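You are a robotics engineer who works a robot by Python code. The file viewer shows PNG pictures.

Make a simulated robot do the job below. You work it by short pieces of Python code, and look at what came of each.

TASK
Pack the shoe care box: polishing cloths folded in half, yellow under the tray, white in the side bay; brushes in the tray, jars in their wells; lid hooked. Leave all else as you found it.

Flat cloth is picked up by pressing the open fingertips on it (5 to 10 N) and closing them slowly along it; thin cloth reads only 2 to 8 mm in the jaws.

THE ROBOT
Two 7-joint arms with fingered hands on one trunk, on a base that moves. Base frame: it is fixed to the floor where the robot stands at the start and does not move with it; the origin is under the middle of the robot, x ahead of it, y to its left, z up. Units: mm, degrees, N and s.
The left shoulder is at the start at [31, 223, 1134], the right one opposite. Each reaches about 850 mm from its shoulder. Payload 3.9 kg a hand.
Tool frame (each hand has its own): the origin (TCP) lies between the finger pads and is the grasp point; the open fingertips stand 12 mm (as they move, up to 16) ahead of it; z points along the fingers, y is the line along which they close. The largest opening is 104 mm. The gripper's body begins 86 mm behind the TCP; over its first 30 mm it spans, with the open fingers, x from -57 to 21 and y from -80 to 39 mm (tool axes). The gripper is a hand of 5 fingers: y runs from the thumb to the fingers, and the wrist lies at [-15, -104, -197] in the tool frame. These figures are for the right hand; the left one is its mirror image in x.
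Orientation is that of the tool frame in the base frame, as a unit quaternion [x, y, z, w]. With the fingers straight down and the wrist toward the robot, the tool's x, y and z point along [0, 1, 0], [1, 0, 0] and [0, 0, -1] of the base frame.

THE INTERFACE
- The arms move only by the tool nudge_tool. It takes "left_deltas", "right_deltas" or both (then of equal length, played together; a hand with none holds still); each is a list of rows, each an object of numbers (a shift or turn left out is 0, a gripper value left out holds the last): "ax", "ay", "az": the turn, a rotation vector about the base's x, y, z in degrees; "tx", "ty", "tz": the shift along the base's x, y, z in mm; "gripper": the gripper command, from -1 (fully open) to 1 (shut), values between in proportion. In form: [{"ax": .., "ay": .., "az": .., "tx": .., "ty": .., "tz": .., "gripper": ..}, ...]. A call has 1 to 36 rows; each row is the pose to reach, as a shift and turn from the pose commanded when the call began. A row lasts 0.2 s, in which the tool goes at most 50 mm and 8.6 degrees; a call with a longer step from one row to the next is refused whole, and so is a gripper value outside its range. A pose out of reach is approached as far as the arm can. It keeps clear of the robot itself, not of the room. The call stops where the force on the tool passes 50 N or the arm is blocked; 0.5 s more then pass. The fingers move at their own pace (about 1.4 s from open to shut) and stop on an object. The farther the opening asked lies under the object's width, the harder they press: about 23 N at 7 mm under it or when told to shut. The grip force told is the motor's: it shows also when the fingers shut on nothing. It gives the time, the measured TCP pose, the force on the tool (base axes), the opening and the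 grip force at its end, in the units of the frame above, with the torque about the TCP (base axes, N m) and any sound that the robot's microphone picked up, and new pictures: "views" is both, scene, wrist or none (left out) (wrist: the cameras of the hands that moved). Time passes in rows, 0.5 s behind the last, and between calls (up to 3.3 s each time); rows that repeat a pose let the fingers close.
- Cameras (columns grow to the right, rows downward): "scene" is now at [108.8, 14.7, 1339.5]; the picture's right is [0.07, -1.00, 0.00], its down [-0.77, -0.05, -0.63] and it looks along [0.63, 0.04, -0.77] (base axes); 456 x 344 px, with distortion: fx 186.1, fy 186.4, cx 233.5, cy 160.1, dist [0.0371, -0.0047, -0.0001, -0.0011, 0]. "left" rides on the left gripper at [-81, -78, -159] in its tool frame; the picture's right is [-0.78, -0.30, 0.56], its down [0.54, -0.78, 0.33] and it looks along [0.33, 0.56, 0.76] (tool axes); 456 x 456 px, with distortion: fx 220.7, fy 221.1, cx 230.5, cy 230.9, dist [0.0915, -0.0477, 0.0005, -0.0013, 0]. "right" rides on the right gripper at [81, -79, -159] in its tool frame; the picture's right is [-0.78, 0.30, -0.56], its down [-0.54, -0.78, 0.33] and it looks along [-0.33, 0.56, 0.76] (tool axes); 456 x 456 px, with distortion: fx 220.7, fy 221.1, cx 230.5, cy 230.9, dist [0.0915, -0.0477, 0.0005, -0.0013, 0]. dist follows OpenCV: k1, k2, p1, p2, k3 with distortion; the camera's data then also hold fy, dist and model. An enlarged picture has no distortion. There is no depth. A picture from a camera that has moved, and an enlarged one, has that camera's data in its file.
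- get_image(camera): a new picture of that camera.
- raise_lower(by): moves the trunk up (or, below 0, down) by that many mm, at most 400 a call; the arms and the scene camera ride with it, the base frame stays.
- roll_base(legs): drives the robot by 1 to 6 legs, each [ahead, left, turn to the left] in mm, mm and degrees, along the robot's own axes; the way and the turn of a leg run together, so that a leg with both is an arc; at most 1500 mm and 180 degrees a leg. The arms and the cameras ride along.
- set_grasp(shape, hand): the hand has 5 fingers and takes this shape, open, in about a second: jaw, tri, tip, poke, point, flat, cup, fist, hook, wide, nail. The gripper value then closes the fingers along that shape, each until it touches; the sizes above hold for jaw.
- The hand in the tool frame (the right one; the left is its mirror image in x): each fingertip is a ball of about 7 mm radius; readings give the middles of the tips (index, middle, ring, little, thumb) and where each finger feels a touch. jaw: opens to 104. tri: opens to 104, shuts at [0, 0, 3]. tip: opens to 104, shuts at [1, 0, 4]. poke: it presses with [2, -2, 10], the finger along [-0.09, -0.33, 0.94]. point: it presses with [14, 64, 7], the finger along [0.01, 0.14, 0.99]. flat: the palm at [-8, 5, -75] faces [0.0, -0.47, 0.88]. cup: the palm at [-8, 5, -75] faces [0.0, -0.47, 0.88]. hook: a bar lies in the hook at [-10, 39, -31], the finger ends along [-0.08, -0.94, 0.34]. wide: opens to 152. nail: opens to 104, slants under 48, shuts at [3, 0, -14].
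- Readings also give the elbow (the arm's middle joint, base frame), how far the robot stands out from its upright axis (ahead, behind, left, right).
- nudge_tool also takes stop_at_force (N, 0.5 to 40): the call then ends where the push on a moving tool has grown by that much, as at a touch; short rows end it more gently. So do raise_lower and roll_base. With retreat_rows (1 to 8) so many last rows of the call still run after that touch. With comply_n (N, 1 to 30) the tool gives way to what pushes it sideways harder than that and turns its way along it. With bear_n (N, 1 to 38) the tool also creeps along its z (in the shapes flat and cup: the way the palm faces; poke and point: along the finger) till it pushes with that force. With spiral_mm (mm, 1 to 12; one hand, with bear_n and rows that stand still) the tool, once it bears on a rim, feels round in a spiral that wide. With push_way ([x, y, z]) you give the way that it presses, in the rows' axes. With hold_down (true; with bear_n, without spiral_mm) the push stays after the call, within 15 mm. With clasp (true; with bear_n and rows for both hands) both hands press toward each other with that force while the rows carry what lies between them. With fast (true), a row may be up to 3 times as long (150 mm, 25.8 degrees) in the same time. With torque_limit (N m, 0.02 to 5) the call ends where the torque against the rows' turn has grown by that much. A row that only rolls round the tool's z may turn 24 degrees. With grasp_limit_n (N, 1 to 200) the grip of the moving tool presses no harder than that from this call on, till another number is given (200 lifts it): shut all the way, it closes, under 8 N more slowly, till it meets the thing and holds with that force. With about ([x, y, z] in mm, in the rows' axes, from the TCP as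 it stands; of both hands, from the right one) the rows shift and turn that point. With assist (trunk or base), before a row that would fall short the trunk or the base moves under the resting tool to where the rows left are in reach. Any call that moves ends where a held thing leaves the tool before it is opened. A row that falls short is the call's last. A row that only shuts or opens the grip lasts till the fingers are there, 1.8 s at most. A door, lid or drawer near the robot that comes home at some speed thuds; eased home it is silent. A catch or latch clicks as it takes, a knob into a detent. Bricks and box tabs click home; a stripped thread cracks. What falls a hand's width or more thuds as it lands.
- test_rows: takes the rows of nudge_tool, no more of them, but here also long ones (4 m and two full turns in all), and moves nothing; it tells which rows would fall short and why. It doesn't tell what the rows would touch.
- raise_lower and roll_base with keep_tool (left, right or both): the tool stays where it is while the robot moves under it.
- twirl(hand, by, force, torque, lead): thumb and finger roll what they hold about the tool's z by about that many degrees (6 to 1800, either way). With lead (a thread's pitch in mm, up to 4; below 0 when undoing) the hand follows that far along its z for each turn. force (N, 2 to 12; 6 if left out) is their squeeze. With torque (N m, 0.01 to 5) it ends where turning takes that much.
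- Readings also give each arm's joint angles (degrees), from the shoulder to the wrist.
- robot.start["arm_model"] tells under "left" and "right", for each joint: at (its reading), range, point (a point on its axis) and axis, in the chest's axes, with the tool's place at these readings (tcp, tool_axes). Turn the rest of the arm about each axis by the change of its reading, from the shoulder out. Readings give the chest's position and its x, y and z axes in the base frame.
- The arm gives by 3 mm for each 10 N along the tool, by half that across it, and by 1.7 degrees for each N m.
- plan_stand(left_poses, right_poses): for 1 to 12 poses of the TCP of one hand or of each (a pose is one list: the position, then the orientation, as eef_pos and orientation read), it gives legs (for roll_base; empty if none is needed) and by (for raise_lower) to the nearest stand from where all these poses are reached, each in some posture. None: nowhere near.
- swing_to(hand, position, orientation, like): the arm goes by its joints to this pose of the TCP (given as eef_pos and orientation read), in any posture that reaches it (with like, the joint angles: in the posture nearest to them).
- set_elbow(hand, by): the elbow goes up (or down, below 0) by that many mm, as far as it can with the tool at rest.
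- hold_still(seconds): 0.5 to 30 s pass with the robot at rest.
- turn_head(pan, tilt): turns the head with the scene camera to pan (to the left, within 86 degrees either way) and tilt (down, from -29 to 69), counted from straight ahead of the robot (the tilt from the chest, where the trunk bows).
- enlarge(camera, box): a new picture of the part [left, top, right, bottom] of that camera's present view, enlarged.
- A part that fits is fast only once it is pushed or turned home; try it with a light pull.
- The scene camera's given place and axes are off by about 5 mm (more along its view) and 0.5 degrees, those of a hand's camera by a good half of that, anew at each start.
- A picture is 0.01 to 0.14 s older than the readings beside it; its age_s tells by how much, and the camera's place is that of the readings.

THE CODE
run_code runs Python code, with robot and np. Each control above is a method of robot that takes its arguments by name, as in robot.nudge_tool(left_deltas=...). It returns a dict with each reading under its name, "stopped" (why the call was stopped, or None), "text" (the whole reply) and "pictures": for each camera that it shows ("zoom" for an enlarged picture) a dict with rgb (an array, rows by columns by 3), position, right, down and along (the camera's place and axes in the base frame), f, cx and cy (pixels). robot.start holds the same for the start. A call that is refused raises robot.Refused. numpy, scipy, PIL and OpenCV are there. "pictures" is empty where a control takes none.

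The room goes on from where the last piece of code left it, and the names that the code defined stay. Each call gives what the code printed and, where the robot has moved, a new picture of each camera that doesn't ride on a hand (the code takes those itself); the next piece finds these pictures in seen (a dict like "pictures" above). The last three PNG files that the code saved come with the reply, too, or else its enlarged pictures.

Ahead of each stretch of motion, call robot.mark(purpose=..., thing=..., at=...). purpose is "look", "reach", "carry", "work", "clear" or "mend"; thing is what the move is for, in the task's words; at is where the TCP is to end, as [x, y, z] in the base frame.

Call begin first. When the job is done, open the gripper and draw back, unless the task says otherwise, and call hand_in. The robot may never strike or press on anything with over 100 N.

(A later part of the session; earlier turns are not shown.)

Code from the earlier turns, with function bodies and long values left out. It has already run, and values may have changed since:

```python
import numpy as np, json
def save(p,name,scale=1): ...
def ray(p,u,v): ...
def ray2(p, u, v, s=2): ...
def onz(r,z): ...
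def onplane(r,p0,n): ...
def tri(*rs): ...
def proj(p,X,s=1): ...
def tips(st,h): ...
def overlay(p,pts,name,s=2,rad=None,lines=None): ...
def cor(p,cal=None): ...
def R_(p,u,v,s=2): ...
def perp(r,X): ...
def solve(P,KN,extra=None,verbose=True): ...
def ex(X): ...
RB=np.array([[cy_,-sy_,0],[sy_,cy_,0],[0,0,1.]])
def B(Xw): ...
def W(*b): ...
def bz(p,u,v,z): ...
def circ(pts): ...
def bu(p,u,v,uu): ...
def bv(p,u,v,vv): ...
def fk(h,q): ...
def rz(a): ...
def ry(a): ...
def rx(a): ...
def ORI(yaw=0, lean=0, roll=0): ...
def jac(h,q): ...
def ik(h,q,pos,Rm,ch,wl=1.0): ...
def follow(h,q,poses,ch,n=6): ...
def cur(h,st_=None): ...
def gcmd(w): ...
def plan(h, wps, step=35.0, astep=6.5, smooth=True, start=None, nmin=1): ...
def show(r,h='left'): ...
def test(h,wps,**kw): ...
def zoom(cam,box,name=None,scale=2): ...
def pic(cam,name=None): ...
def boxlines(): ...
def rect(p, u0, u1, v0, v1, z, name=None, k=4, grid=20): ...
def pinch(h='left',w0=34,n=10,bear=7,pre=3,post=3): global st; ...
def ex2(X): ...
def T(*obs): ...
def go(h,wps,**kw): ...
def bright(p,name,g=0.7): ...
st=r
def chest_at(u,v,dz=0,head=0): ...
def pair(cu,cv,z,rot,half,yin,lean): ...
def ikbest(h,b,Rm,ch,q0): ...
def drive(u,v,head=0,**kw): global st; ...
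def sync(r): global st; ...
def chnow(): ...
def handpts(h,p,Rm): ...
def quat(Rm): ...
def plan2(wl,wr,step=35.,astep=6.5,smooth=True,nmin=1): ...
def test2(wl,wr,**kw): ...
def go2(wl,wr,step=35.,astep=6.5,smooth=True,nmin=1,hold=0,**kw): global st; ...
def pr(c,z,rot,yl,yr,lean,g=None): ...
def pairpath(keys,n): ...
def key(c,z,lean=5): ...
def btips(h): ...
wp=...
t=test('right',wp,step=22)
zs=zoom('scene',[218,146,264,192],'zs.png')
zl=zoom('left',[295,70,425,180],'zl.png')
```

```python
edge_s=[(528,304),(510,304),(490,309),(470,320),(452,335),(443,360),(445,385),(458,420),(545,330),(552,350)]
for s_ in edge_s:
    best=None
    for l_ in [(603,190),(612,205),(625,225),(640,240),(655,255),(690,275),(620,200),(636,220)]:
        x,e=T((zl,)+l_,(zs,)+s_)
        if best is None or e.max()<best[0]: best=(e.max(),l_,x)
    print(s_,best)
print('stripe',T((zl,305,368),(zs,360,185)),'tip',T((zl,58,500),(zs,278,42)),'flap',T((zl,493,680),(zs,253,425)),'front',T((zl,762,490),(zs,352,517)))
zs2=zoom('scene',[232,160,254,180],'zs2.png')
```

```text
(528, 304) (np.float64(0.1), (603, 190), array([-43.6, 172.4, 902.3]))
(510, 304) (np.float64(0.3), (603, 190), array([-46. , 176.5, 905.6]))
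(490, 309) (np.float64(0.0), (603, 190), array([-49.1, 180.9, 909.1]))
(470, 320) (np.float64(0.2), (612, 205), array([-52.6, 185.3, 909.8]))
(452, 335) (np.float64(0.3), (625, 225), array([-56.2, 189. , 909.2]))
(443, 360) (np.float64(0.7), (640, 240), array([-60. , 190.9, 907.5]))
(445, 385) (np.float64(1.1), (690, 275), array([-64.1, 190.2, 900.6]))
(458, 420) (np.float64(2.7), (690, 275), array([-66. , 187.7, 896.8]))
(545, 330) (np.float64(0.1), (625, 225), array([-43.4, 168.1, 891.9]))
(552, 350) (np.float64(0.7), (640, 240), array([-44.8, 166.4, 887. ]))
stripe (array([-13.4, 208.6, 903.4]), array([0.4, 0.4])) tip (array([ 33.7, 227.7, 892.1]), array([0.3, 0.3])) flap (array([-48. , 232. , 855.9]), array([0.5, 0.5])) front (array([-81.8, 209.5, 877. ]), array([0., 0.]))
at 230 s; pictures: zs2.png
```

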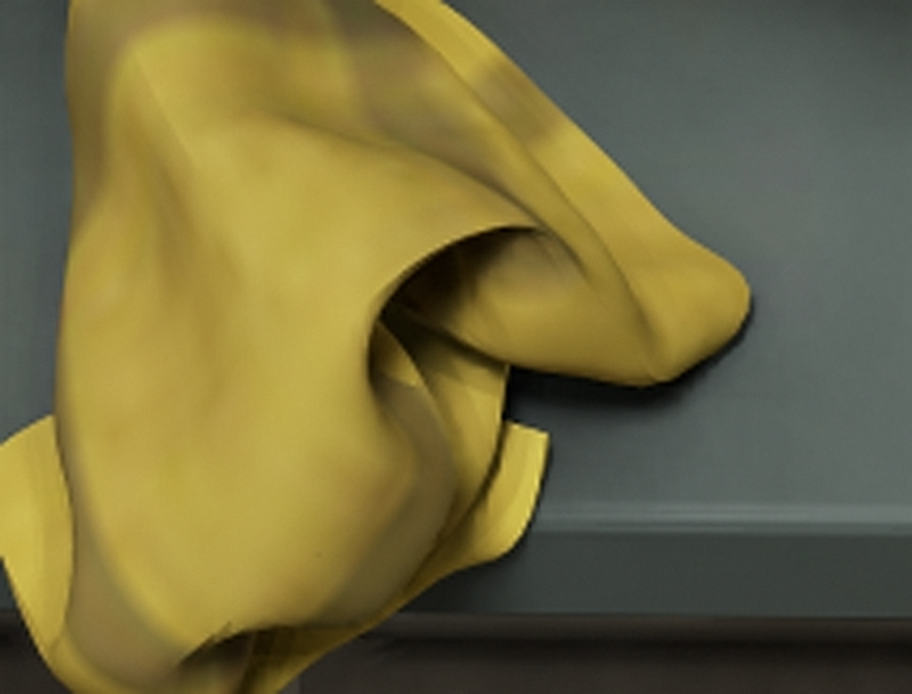

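```python
for s_ in [(400,245),(420,255),(440,264),(460,272)]:
    print(s_,T((zl,430,340),(zs,)+s_),T((zl,480,290),(zs,)+s_))
d=np.array([np.cos(np.radians(41)),np.sin(np.radians(41)),0]); G=np.array([-42,189,908.])
wp=[((-25,150,985),ORI(-25,10,0),gcmd(32)),((-70,135,960),ORI(20,35,0),gcmd(28)),(tuple(G-48*d+[0,0,4]),ORI(41,58,0),gcmd(28))]
t=test('right',wp+[(tuple(G),ORI(41,58,0),gcmd(28))],astep=7.5)
q1=follow('right',st['right_joint angles'],[('a',w[0],w[1]) for w in wp]+[('g',G,ORI(41,58,0))],chnow())
```

```text
(400, 245) (array([-28.5, 199.5, 900. ]), array([1., 1.])) (array([-37.2, 199.5, 909.9]), array([2.9, 2.9]))
(420, 255) (array([-26.4, 195.3, 895.6]), array([0.4, 0.4])) (array([-35.4, 195.3, 905.7]), array([1.5, 1.5]))
(440, 264) (array([-24.3, 190.9, 891.2]), array([1.7, 1.7])) (array([-33.4, 191. , 901.5]), array([0.3, 0.3]))
(460, 272) (array([-22.1, 186.5, 886.8]), array([2.9, 2.9])) (array([-31.3, 186.7, 897.3]), array([0.9, 0.9]))
19 rows: ['every row is in reach', 'right fingertips at the last pose, as now bent (base frame): [[373.0, 486.0, 927.0], [385.0, 474.0, 927.0], [394.0, 460.0, 929.0], [400.0, 443.0, 937.0], [358.0, 461.0, 884.0]]']
a          err   0.0 q [ 110   12 -118  121   60  -94  137] elbow [-118.  -76. 1304.] wrist [-161.  186. 1158.]
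a          err   0.0 q [ 105   23 -147  142  -14  -91  132] elbow [-126. -147. 1260.] wrist [-248.   44. 1059.]
a          err   0.0 q [  77   40 -141  121  -71  -74  133] elbow [-179. -228. 1126.] wrist [-229.   -6.  925.]
g          err   0.0 q [  74   37 -132  115  -67  -68  133] elbow [-172. -211. 1110.] wrist [-193.   25.  921.]
at 230 s; pictures: scene
```

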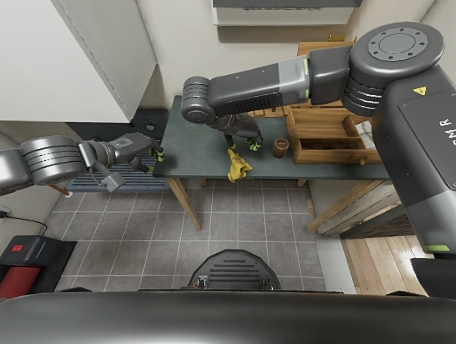

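```python
G=np.array([-43,188,905.])
wp[-1]=(tuple(G-46*d+[0,0,6]),ORI(41,56,0),gcmd(28))
robot.mark(purpose='mend',thing='yellow polishing cloth',at=W(G).tolist())
r=go('right',wp,astep=7.5); print(btips('right'))
py=pic('right','r1.png'); zs=zoom('scene',[218,146,274,196],'zs.png'); zr=zoom('right',[130,170,290,330],'zr.png')
```

```text
right B [-75.9 158.3 910.7] z [ 0.63  0.54 -0.56] y [0.42 0.37 0.83] F [ 0.5 -0.4  0.2] w 29.2 gf 0.0 elbow [-166. -213. 1142.] q [  80   38 -145  124  -67  -76  132] stop: None
    right joints allow a turn about the tool's z of: [150.0, -120.0]
[[-69. 173. 926.]
 [-58. 159. 925.]
 [-49. 146. 928.]
 [-45. 129. 938.]
 [-84. 152. 891.]]
at 234 s; pictures: scene, r1.png, zs.png, zr.png
```

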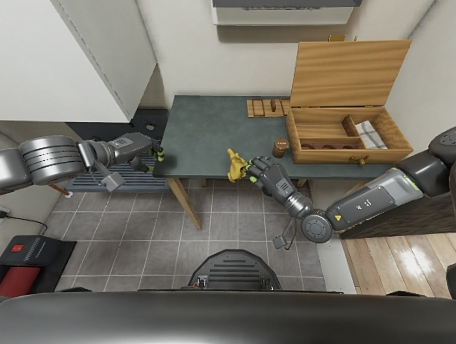

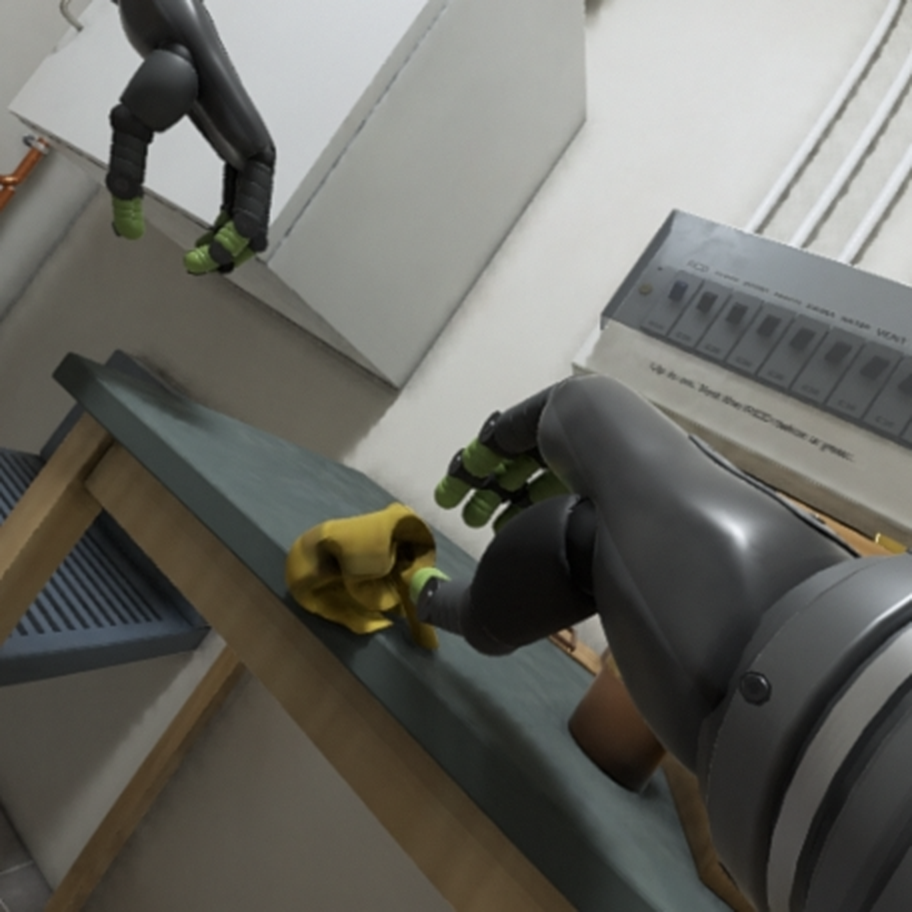

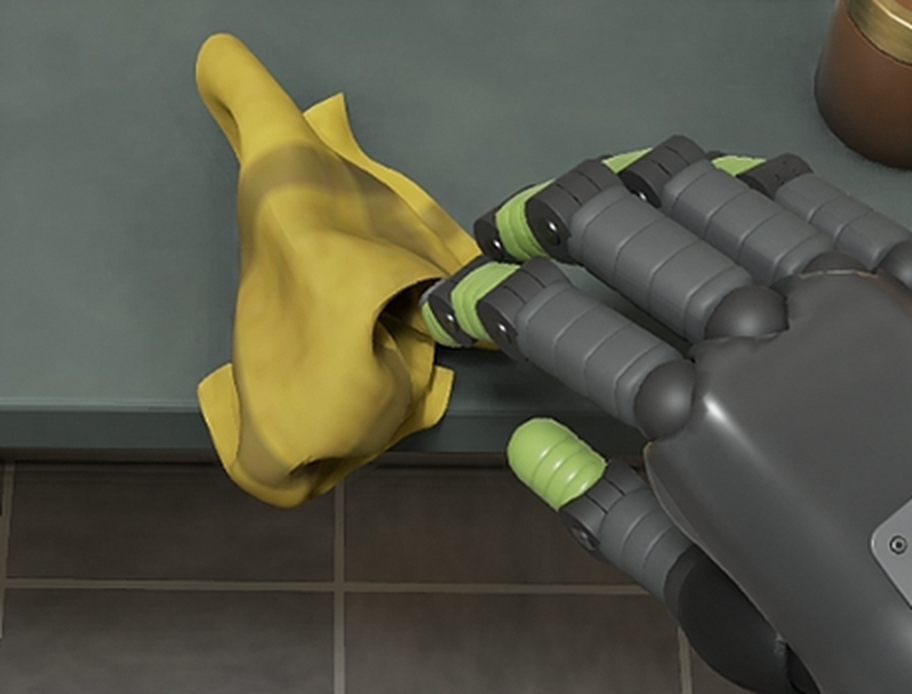

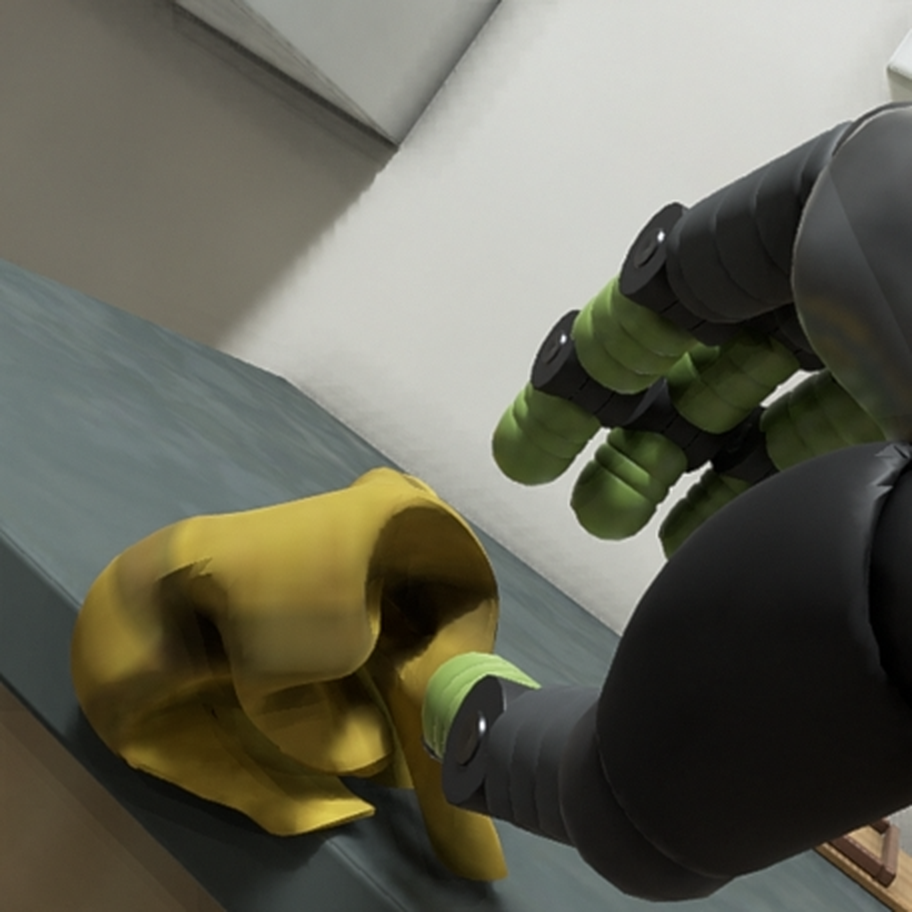

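```python
print(T((zr,430,503),(zs,420,281)),T((zr,375,560),(zs,376,330)),T((zr,400,510),(zs,395,293)),T((zr,480,545),(zs,443,278)))
Rg=ORI(41,56,0); G=np.array([-40,190,907.])
th=lambda g,w: B(W(g)+Rg@np.array([0,-(w/2+7.5),2.5])); fi=lambda g,w: B(W(g)+Rg@np.array([6,(w/2+7),3.5]))
print(th(G,22),fi(G,22),th(G,3),fi(G,3))
overlay(cor(zr),[W(th(G-k*d,22)) for k in (0,10,20)]+[W(fi(G-k*d,22)) for k in (0,10,20)],'o.png',rad=7)
overlay(cor(zs),[W(th(G-k*d,22)) for k in (0,10,20)],'o2.png',rad=7)
```

```text
(array([-50.4, 183.6, 907.5]), array([4.2, 4.2])) (array([-51.8, 189.6, 892.1]), array([0.2, 0.2])) (array([-50.4, 188.5, 902.9]), array([3.5, 3.5])) (array([-46.3, 175.6, 905.3]), array([1.3, 1.3]))
[-46.24 184.57 890.26] [-34.15 203.04 919.97] [-42.23 188.06 898.14] [-38.16 199.55 912.09]
at 234 s; pictures: o.png, o2.png
```

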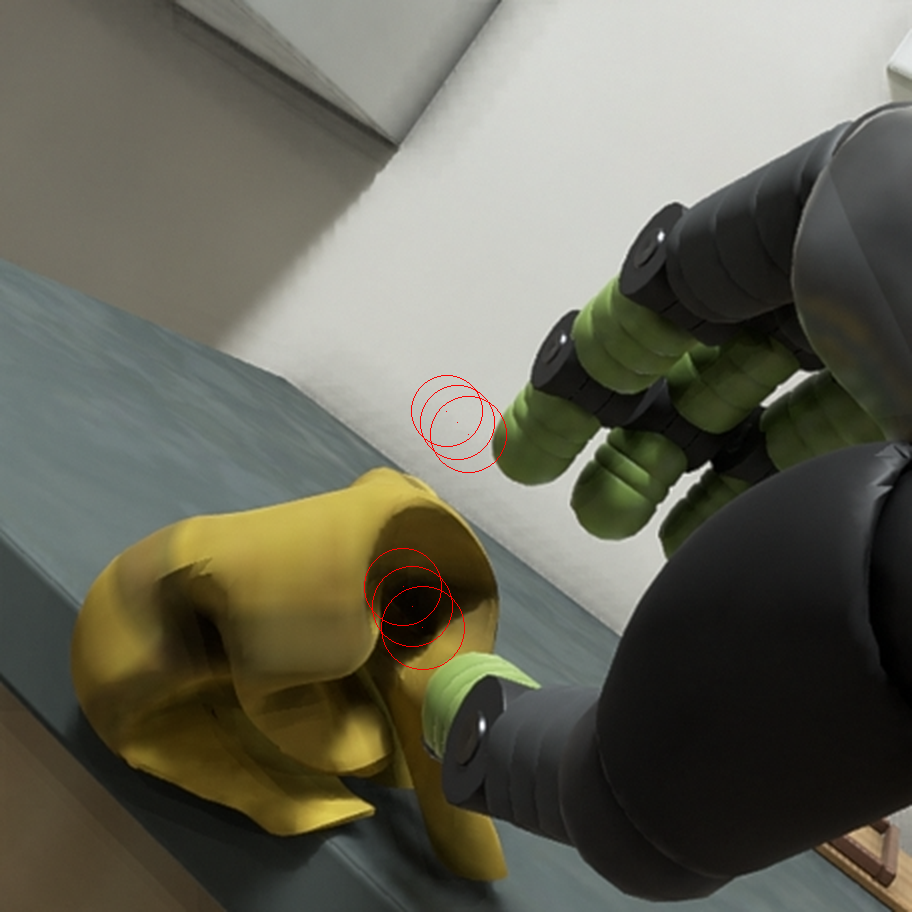

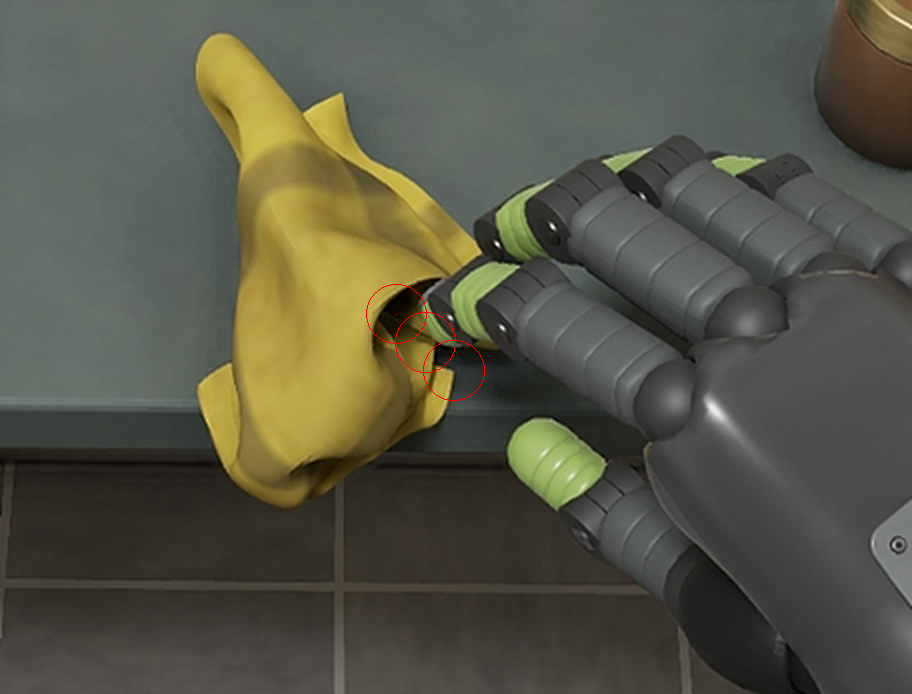

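```python
G=np.array([-36.5,190,908.5])
robot.mark(purpose='mend',thing='yellow polishing cloth',at=W(G).tolist())
r=go('right',[(tuple(G-22*d+[0,0,2]),Rg,gcmd(22)),(tuple(G),Rg,gcmd(21)),(tuple(G+[0,0,-2]),Rg,gcmd(10)),(tuple(G+[0,0,-3]),Rg,1.0)],step=8,nmin=8,hold=4,grasp_limit_n=12)
zr=zoom('right',[130,170,290,330],'zr.png'); print(btips('right'))
```

```text
right B [-38.3 189.3 904.7] z [ 0.63  0.54 -0.56] y [0.42 0.37 0.83] F [-0.3 -0.5 -0.8] w 0.1 gf 5.3 elbow [-182. -219. 1101.] q [  71   39 -127  117  -66  -63  129] stop: None
    left_mean force: [0.04, -0.27, -0.11]
    right_mean force: [0.16, -0.09, 0.01]
    right joints allow a turn about the tool's z of: [170.0, -120.0]
[[-38. 198. 906.]
 [-28. 185. 904.]
 [-20. 169. 905.]
 [-16. 151. 913.]
 [-40. 187. 895.]]
at 237 s; pictures: scene, zr.png
```

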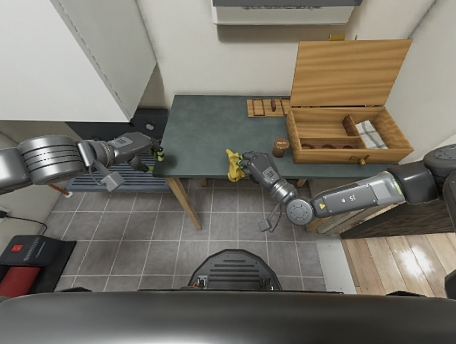

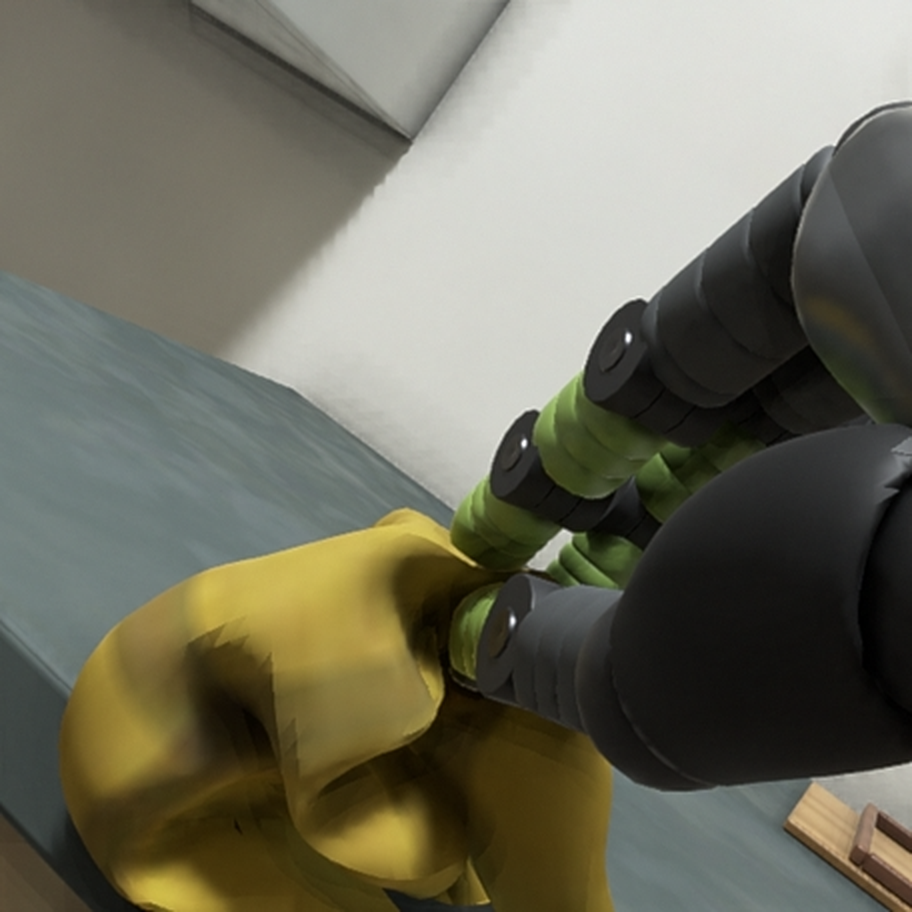

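```python
zs=zoom('scene',[225,150,260,180],'zs.png'); zl=zoom('left',[340,70,420,150],'zl.png'); zr=zoom('right',[190,240,260,310],'zr.png')
print(st['text'])
```

```text
time: 236.6
left_eef_pos: [313.9, 714.5, 955.1]
left_orientation: [0.836, 0.542, 0.048, 0.074]
left_contact_force: [-1.0, 0.7, 0.7]
left_mean force: [0.04, -0.27, -0.11]
left_ft_torque: [-0.03, -0.01, 0.03]
left_grip_width: 22.9
left_grasp_force: 0.0
left_shape: jaw
left_fingertips: [[-6.1, 18.8, 4.1], [11.3, 18.8, 4.0], [28.3, 19.0, 1.6], [42.2, 22.2, -11.7], [-0.2, -20.1, 2.8]]
left_joint angles: [105.8, 82.1, -123.6, 136.0, 45.3, -35.6, 44.7]
left_elbow: [-12.1, 994.6, 1212.1]
right_eef_pos: [368.7, 469.6, 904.7]
right_orientation: [0.328, 0.82, 0.435, 0.175]
right_contact_force: [-0.3, -0.5, -0.8]
right_mean force: [0.16, -0.09, 0.01]
right_ft_torque: [0.0, -0.02, 0.01]
right_grip_width: 0.1
right_grasp_force: 5.3
right_shape: jaw
right_fingertips: [[6.6, 4.2, 3.8], [-10.6, 2.1, 4.7], [-27.2, 0.0, 0.3], [-43.6, 1.9, -11.5], [-0.6, -9.2, 3.5]]
right_joint angles: [70.7, 39.2, -126.8, 117.0, -65.8, -63.3, 128.7]
right_elbow: [265.1, 49.1, 1100.9]
right joints allow a turn about the tool's z of: [170.0, -120.0]
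trunk travel left (down, up): [-321.0, 71.0]
robot x, y, heading: [-35.6, 443.6, 5.7]
stands out: [434.0, 355.0, 616.0, 494.0]
chest position: [-56.8, 440.9, 1207.8]
chest axes: [[0.9949, 0.0987, -0.0199], [-0.0987, 0.9951, -0.0004], [0.0198, 0.0024, 0.9998]]
head pan, tilt: [0.0, 54.9]
at 237 s; pictures: zs.png, zl.png, zr.png
```

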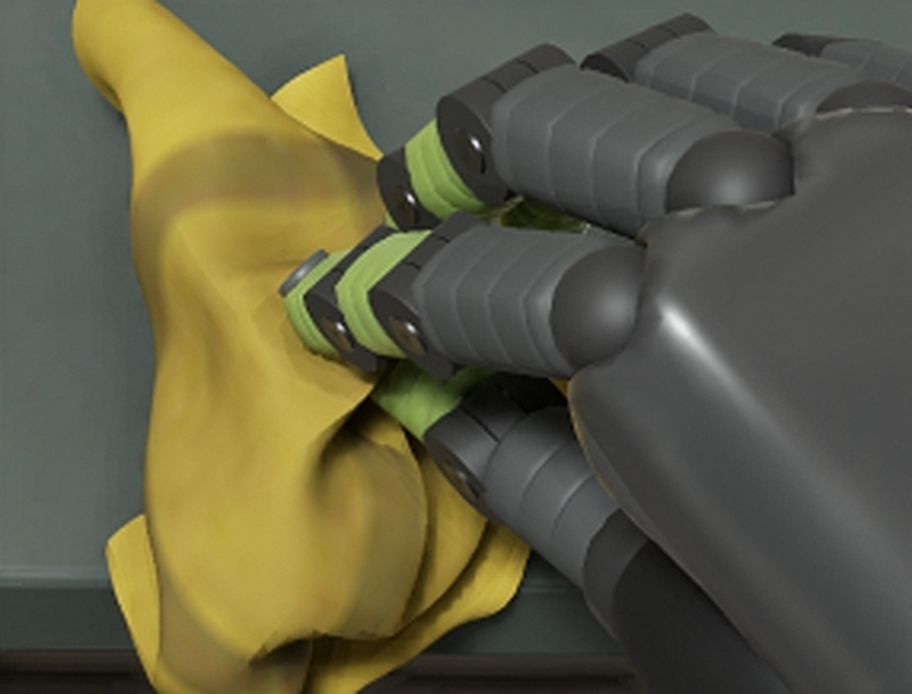

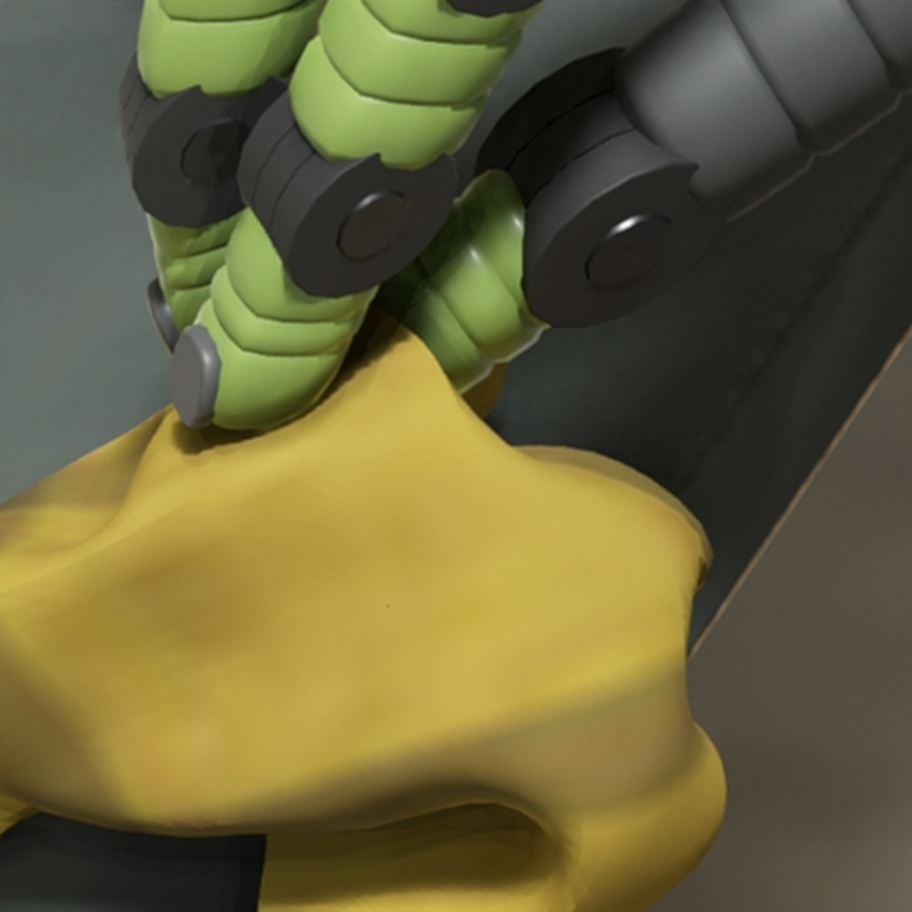

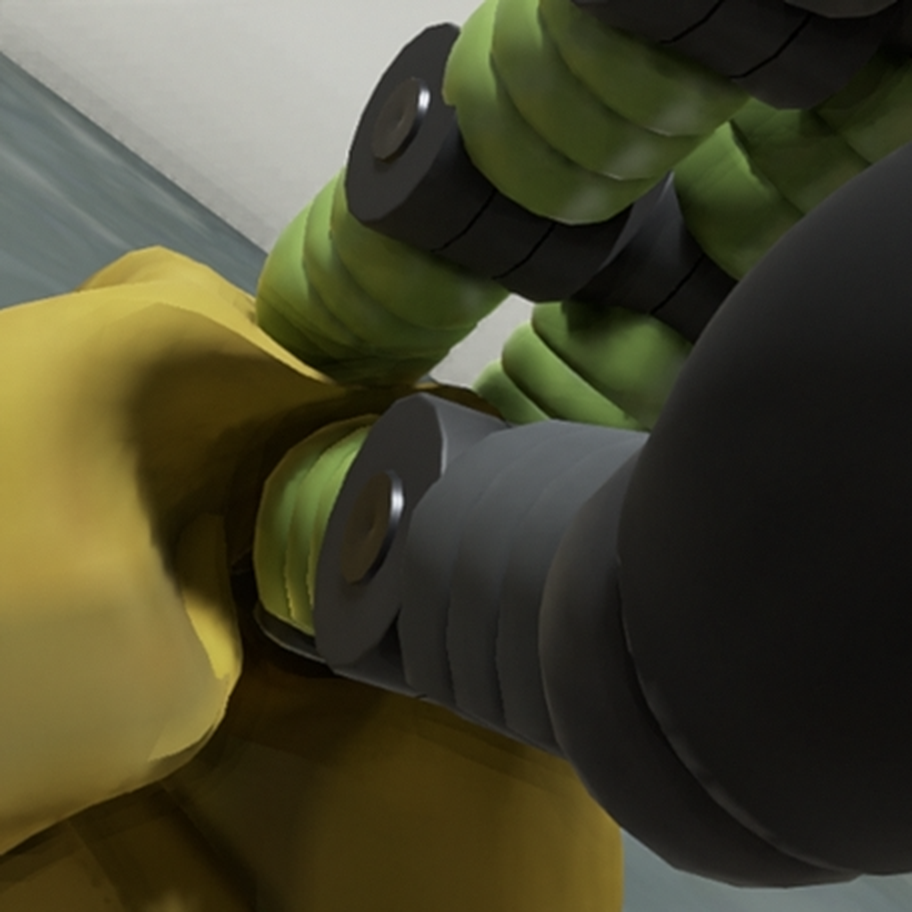

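```python
wp=[((-30,190,960),ORI(38,52,0),1.0),((-15,195,1085),ORI(15,40,0),1.0)]
t=test('right',wp,step=22)
robot.mark(purpose='mend',thing='yellow polishing cloth',at=W(-15,195,1085).tolist())
r=go('right',wp,step=22)
py=pic('right','r1.png'); pl=pic('left','l.png'); zs=zoom('scene',[195,90,285,190],'zs.png')
```

```text
9 rows: ['every row is in reach', 'right fingertips at the last pose, as now bent (base frame): [[395.0, 487.0, 1084.0], [400.0, 469.0, 1083.0], [401.0, 453.0, 1085.0], [401.0, 436.0, 1096.0], [388.0, 475.0, 1076.0]]']
right B [ -14.5  194.8 1087.2] z [ 0.62  0.17 -0.76] y [0.74 0.2  0.65] F [-0.4  0.2 -0.2] w 0.1 gf 11.7 elbow [-131. -165. 1208.] q [  92   29 -100  138    7  -92   98] stop: None
    right joints allow a turn about the tool's z of: [60.0, -210.0]
at 240 s; pictures: scene, r1.png, l.png, zs.png
```

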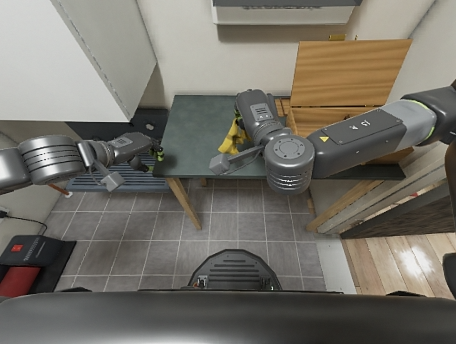

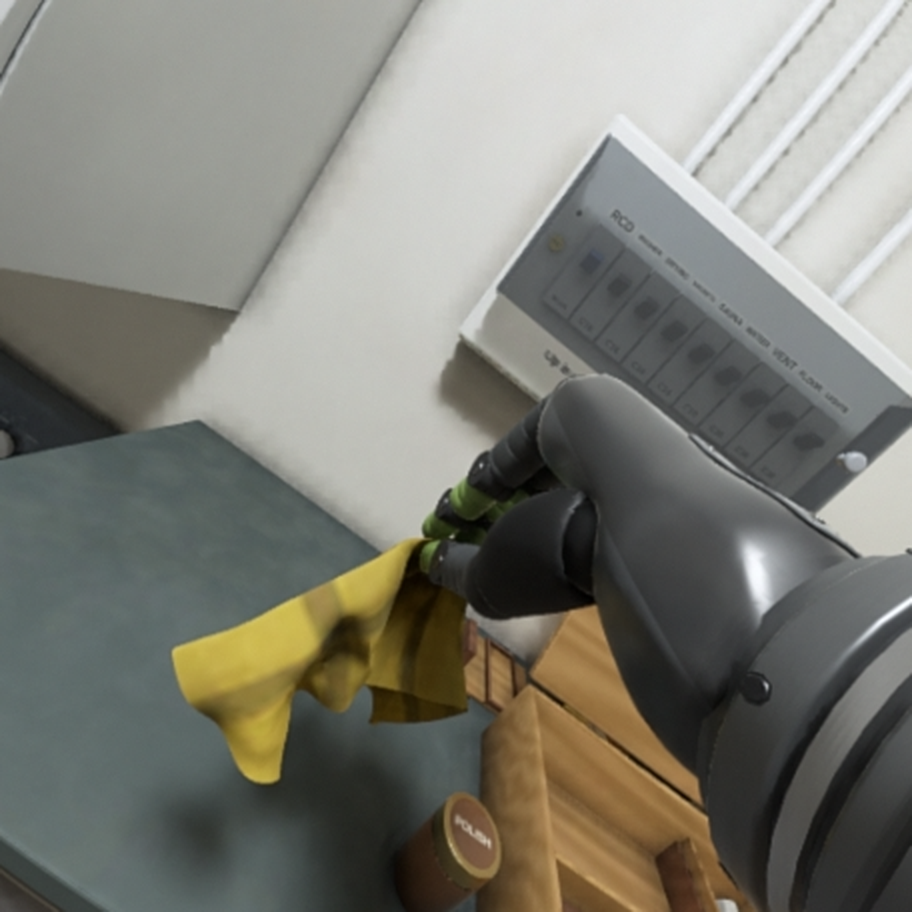

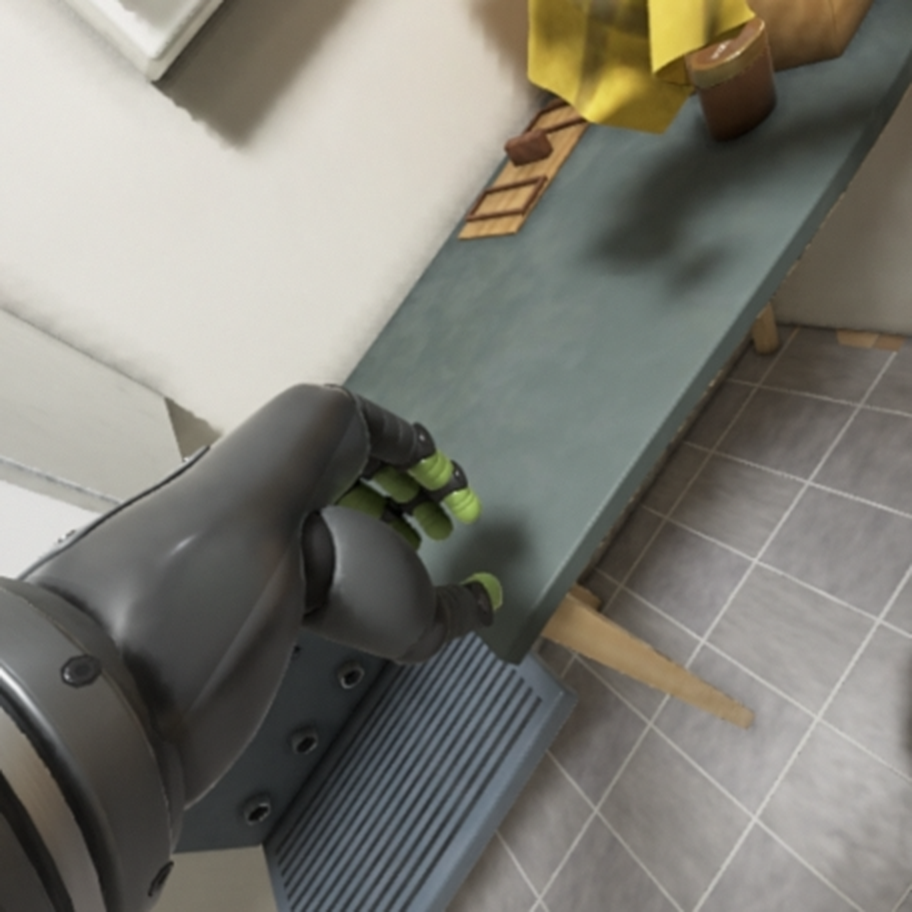

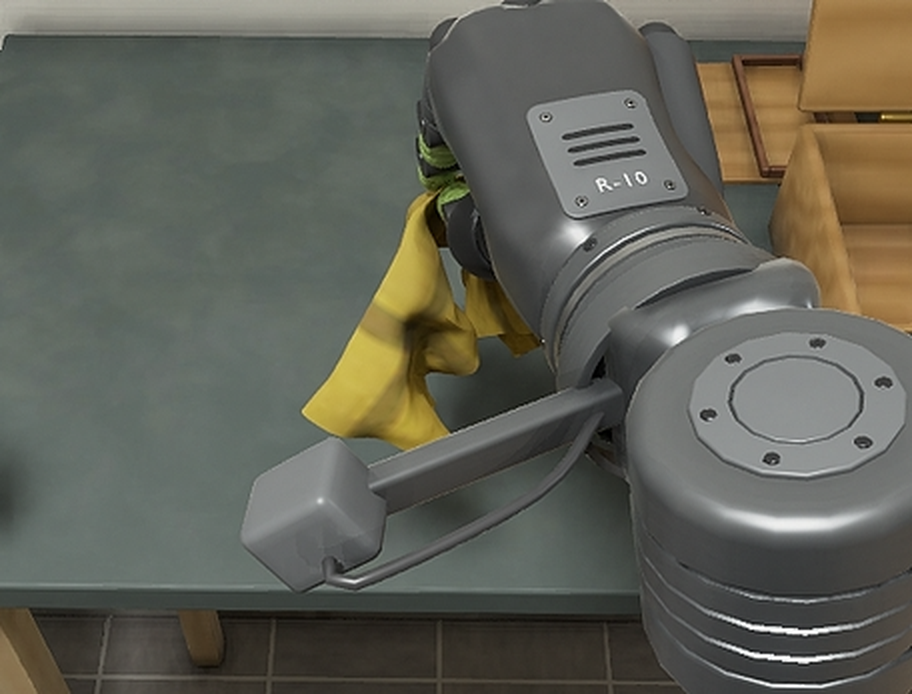

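```python
zr=zoom('right',[70,245,250,410],'zr.png'); zl=zoom('left',[250,0,400,90],'zl.png'); zs=zoom('scene',[215,110,255,160],'zs.png')
```

```text
at 240 s; pictures: zr.png, zl.png, zs.png
```

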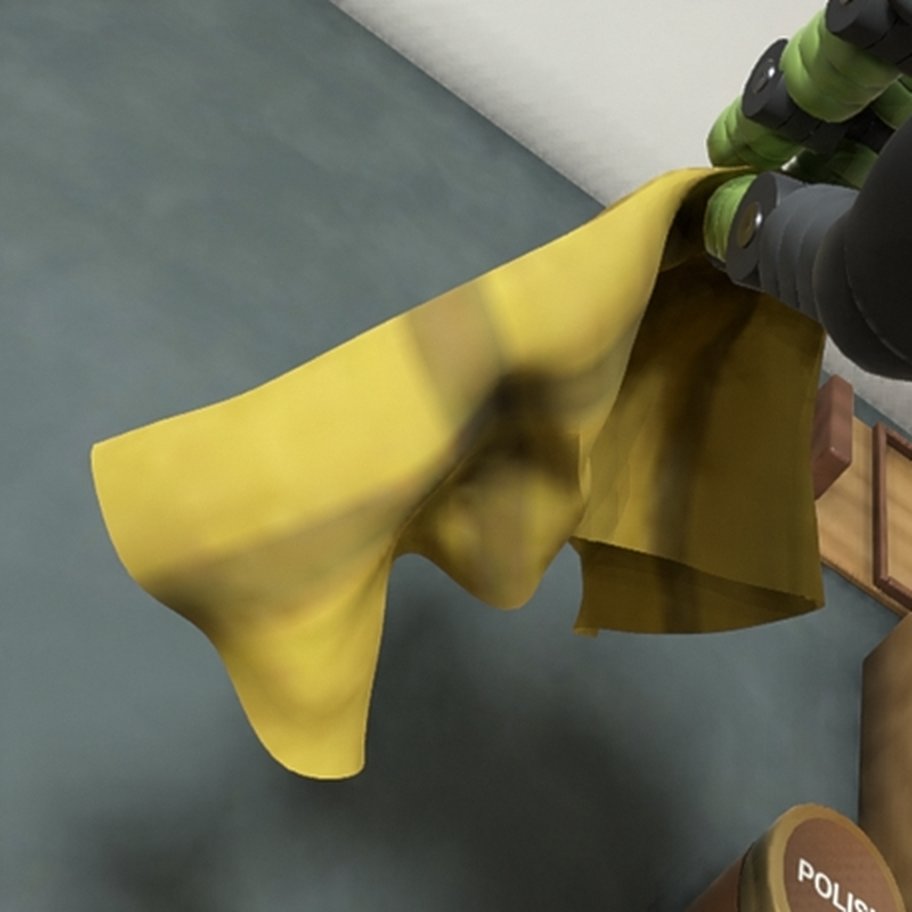

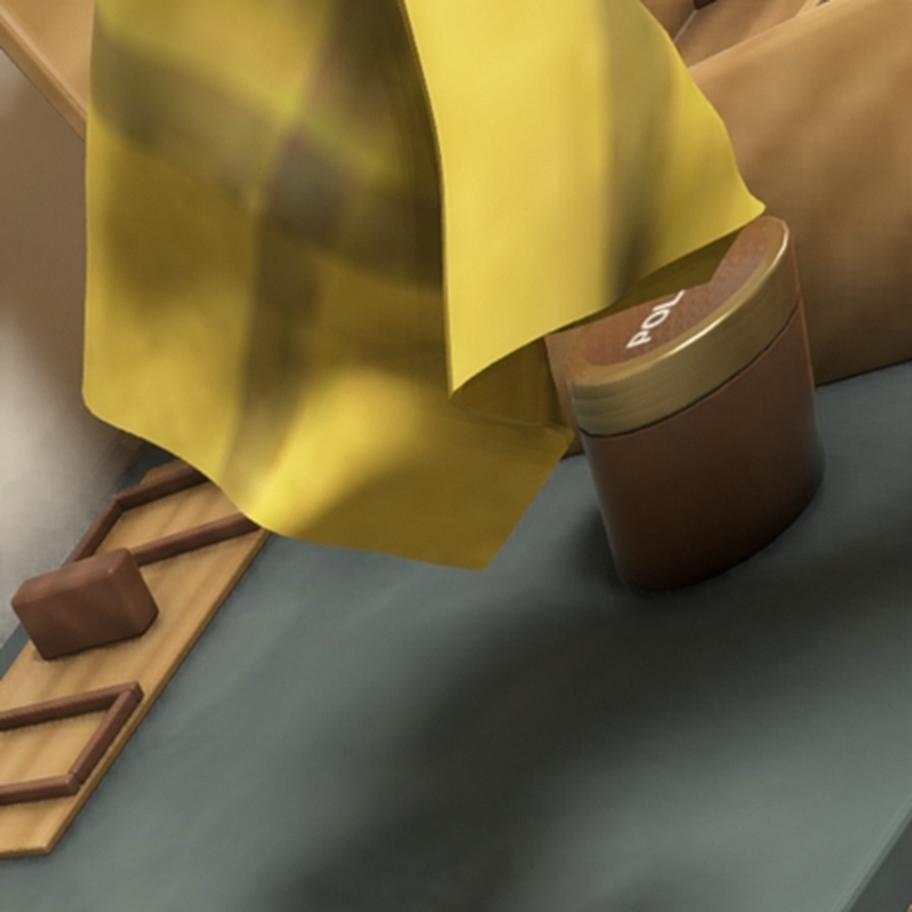

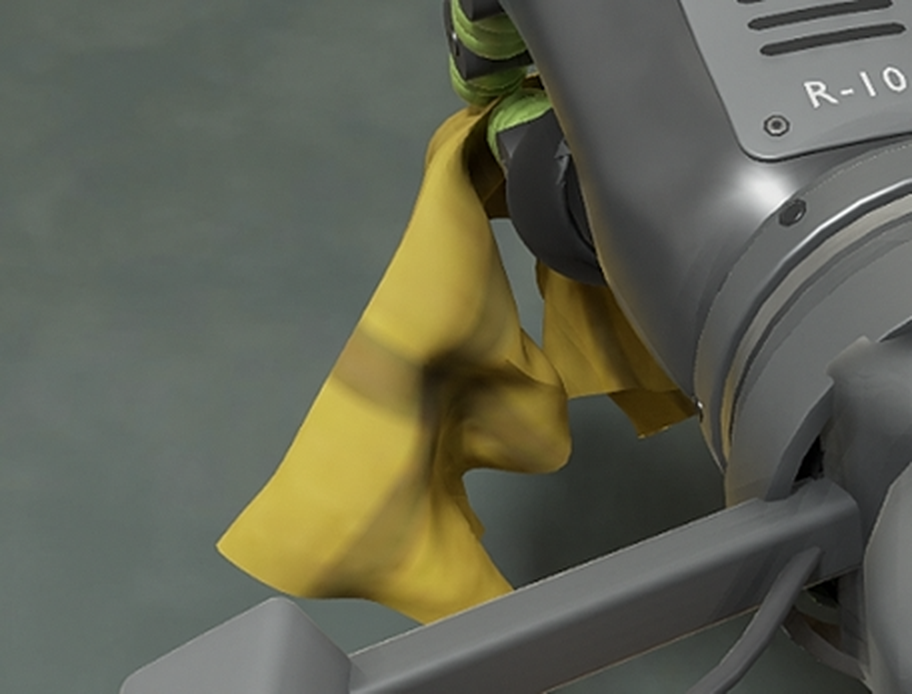

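```python
print('Lfold',T((zr,93,447),(zl,452,397),(zs,218,547)))
print('Llow',T((zr,340,778),(zl,765,207)), T((zr,362,770),(zl,765,207)))
for a in [(578,632),(822,605),(570,540),(595,635)]:
    for b in [(85,405),(485,568),(572,430),(260,525)]:
        x,e=T((zr,)+a,(zl,)+b)
        if e.max()<4: print('zr',a,'zl',b,x,e)
    for b in [(642,437),(610,395),(695,420),(568,398)]:
        x,e=T((zr,)+a,(zs,)+b)
        if e.max()<2: print('zr',a,'zs',b,x,e)
print('cross',T((zr,510,400),(zs,432,372)),'stripe at fold',T((zr,440,300),(zs,345,345)),'bulge',T((zr,512,607),(zs,555,470)))
print(B(zr['position']),B(zl['position']),B(zs['position']))
```

```text
Lfold (array([ -62.1,  253.1, 1012. ]), array([0.5, 0. , 0.5]))
Llow (array([-66.1, 196. , 993. ]), array([0.8, 0.8])) (array([-63.8, 193.5, 992.2]), array([1.6, 1.6]))
zr (578, 632) zs (642, 437) [-18.  169.1 992.6] [0. 0.]
zr (578, 632) zs (695, 420) [ 24.9 153.6 949.8] [1.9 1.9]
zr (822, 605) zs (642, 437) [ -97.6  178.4 1088. ] [0.1 0.1]
zr (822, 605) zs (695, 420) [ -80.6  168.7 1073.9] [1.3 1.3]
zr (570, 540) zs (568, 398) [ -31.7  185.6 1020.2] [0.4 0.4]
zr (595, 635) zs (642, 437) [ -28.   170.  1004.1] [0.4 0.4]
zr (595, 635) zs (695, 420) [ 11.5 155.2 965.1] [1.4 1.4]
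cross (array([ -53.7,  211.6, 1052.4]), array([0.9, 0.9])) stripe at fold (array([ -49.7,  227.8, 1055.5]), array([0.5, 0.5])) bulge (array([ -45.2,  188.6, 1015. ]), array([0.1, 0.1]))
[-192.7   230.62 1158.3 ] [-200.26  421.64 1098.9 ] [-367.78  202.12 1403.2 ]
at 240 s; pictures: none, as the robot has not moved
```

```python
for X in [(-18,169,992.6),(-31.7,185.6,1020.2),(-45.2,188.6,1015),(-65,195,993)]:
    print(X,np.round(proj(cor(zl),W(X),2)))
print('stripe end',T((zr,165,600),(zl,620,300)))
# rays of the far points against each other
for a in [(578,632),(822,605),(570,540),(700,635),(680,560)]:
    print(a,[ (b,T((zr,)+a,(zl,)+b)[0].tolist(),float(T((zr,)+a,(zl,)+b)[1].max())) for b in [(85,405),(485,568),(572,430)]])
for v in (150,170,190):
    print(v,[bv(zl,*b,v).round() for b in [(85,405),(485,568),(572,430)]], bv(zr,822,605,v).round())
zr2=zoom('right',[165,320,245,380],'zr2.png')
```

```text
(-18, 169, 992.6) [541. 199.]
(-31.7, 185.6, 1020.2) [511.  33.]
(-45.2, 188.6, 1015) [600.  46.]
(-65, 195, 993) [755. 203.]
stripe end (array([ -69.3,  231.5, 1005.7]), array([0.6, 0.6]))
(578, 632) [((85, 405), [31.9, 181.2, 986.6], 36.5), ((485, 568), [38.5, 147.3, 926.1], 9.4), ((572, 430), [3.8, 158.1, 957.0], 10.9)]
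(822, 605) [((85, 405), [134.8, 94.5, 949.2], 35.7), ((485, 568), [118.1, 63.7, 889.6], 28.9), ((572, 430), [60.6, 92.1, 934.8], 27.4)]
(570, 540) [((85, 405), [42.4, 184.5, 987.2], 27.5), ((485, 568), [27.9, 165.9, 944.9], 17.7), ((572, 430), [-3.7, 173.9, 971.8], 18.0)]
(700, 635) [((85, 405), [69.6, 146.8, 972.2], 38.0), ((485, 568), [78.5, 104.9, 903.4], 15.8), ((572, 430), [32.6, 124.1, 942.2], 16.5)]
(680, 560) [((85, 405), [77.6, 151.8, 973.2], 29.5), ((485, 568), [59.5, 130.9, 926.6], 22.5), ((572, 430), [19.6, 145.0, 959.4], 22.2)]
150 [array([116., 150., 983.]), array([ 28., 150., 922.]), array([  1., 150., 946.])] [ -40.  150. 1045.]
170 [array([ 93., 170., 991.]), array([ 11., 170., 935.]), array([-14., 170., 957.])] [ -81.  170. 1075.]
190 [array([  69.,  190., 1000.]), array([ -6., 190., 948.]), array([-29., 190., 968.])] [-121.  190. 1106.]
at 240 s; pictures: zr2.png
```

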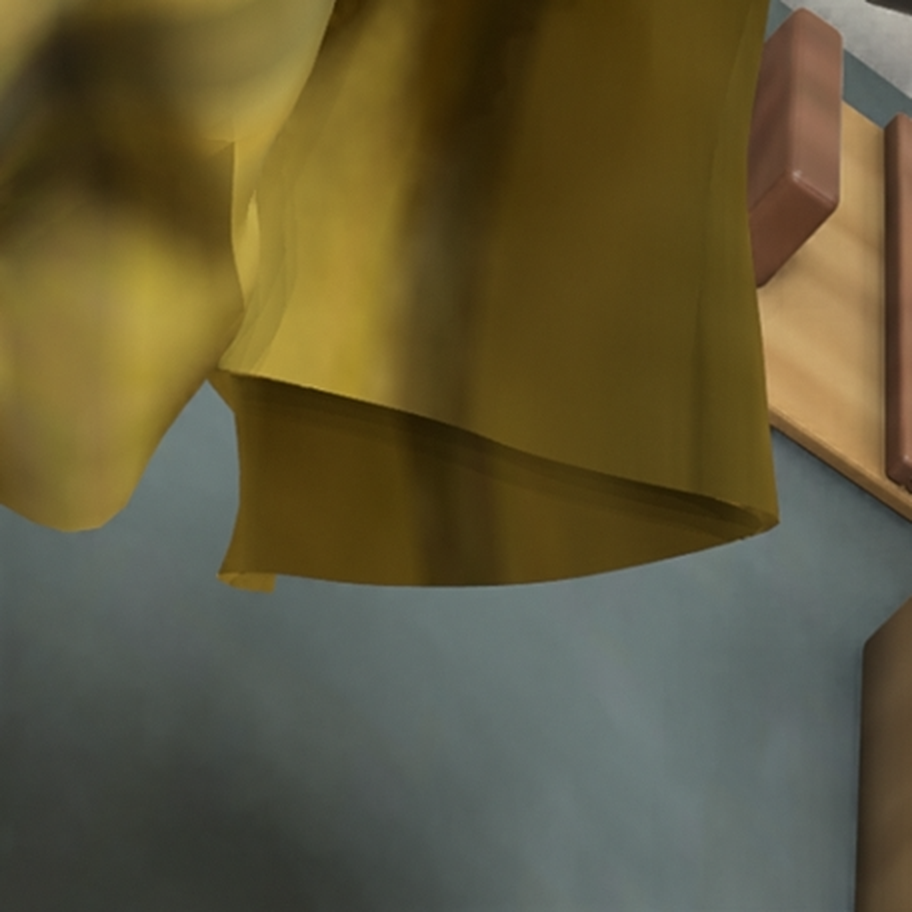

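```python
def onsph(p,x,y,c,rad):
    o,dd=R_(p,x,y); o=B(o); dd=RB.T@dd; dd=dd/np.linalg.norm(dd); w=np.array(c)-o; t=w@dd; h=np.linalg.norm(w-t*dd)
    s=np.sqrt(max(rad*rad-h*h,0)); return (o+dd*(t-s)).round(),(o+dd*(t+s)).round(),round(h,1)
g=(-11,195,1083)
print('cross',onsph(zl,290,160,g,58)); print('corner',onsph(zl,485,568,g,130)); print('end',onsph(zl,250,505,g,102)); print('mid',onsph(zl,85,405,g,95))
def OZY(zd,yd):
    zd=np.array(zd,float); zd/=np.linalg.norm(zd); yd=np.array(yd,float); yd-=zd*(yd@zd); yd/=np.linalg.norm(yd)
    return RB@np.column_stack([np.cross(yd,zd),yd,zd])
for a in (-55,-45):
    zd=[np.cos(np.radians(a)),np.sin(np.radians(a)),-0.15]; yd=[-np.sin(np.radians(a)),np.cos(np.radians(a)),0.2]
    Rl=OZY(zd,yd); pos=(-55,285,945)
    t=test('left',[(pos,Rl,gcmd(36))],astep=7.5); follow('left',st['left_joint angles'],[('a',pos,Rl)],chnow(),n=10); print('cam',B(W(pos)+Rl@np.array([-81,-78,-159])).round())
```

```text
cross (array([ -19.,  217., 1030.]), array([  -9.,  205., 1026.]), np.float64(57.4))
corner (array([ -77.,  274., 1003.]), array([-12., 197., 953.]), np.float64(117.2))
end (array([ -37.,  264., 1013.]), array([ 13., 216., 986.]), np.float64(95.0))
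mid (array([ -31.,  276., 1037.]), array([  46.,  210., 1009.]), np.float64(79.1))
12 rows: ['every row is in reach', 'left fingertips at the last pose, as now bent (base frame): [[360.0, 572.0, 955.0], [361.0, 576.0, 939.0], [360.0, 582.0, 923.0], [355.0, 597.0, 911.0], [330.0, 550.0, 942.0]]']
a          err   0.1 q [ 11  51 -62 128 -63 -48 172] elbow [-381.  662.  992.] wrist [-253.  390.  949.]
cam [-215.  353. 1032.]
13 rows: ['every row is in reach', 'left fingertips at the last pose, as now bent (base frame): [[359.0, 575.0, 955.0], [359.0, 579.0, 939.0], [357.0, 585.0, 923.0], [349.0, 599.0, 911.0], [333.0, 548.0, 942.0]]']
a          err   0.0 q [ 27  48 -84 129 -61 -73 172] elbow [-321.  649.  998.] wrist [-269.  354.  949.]
cam [-225.  324. 1032.]
at 240 s; pictures: scene
```

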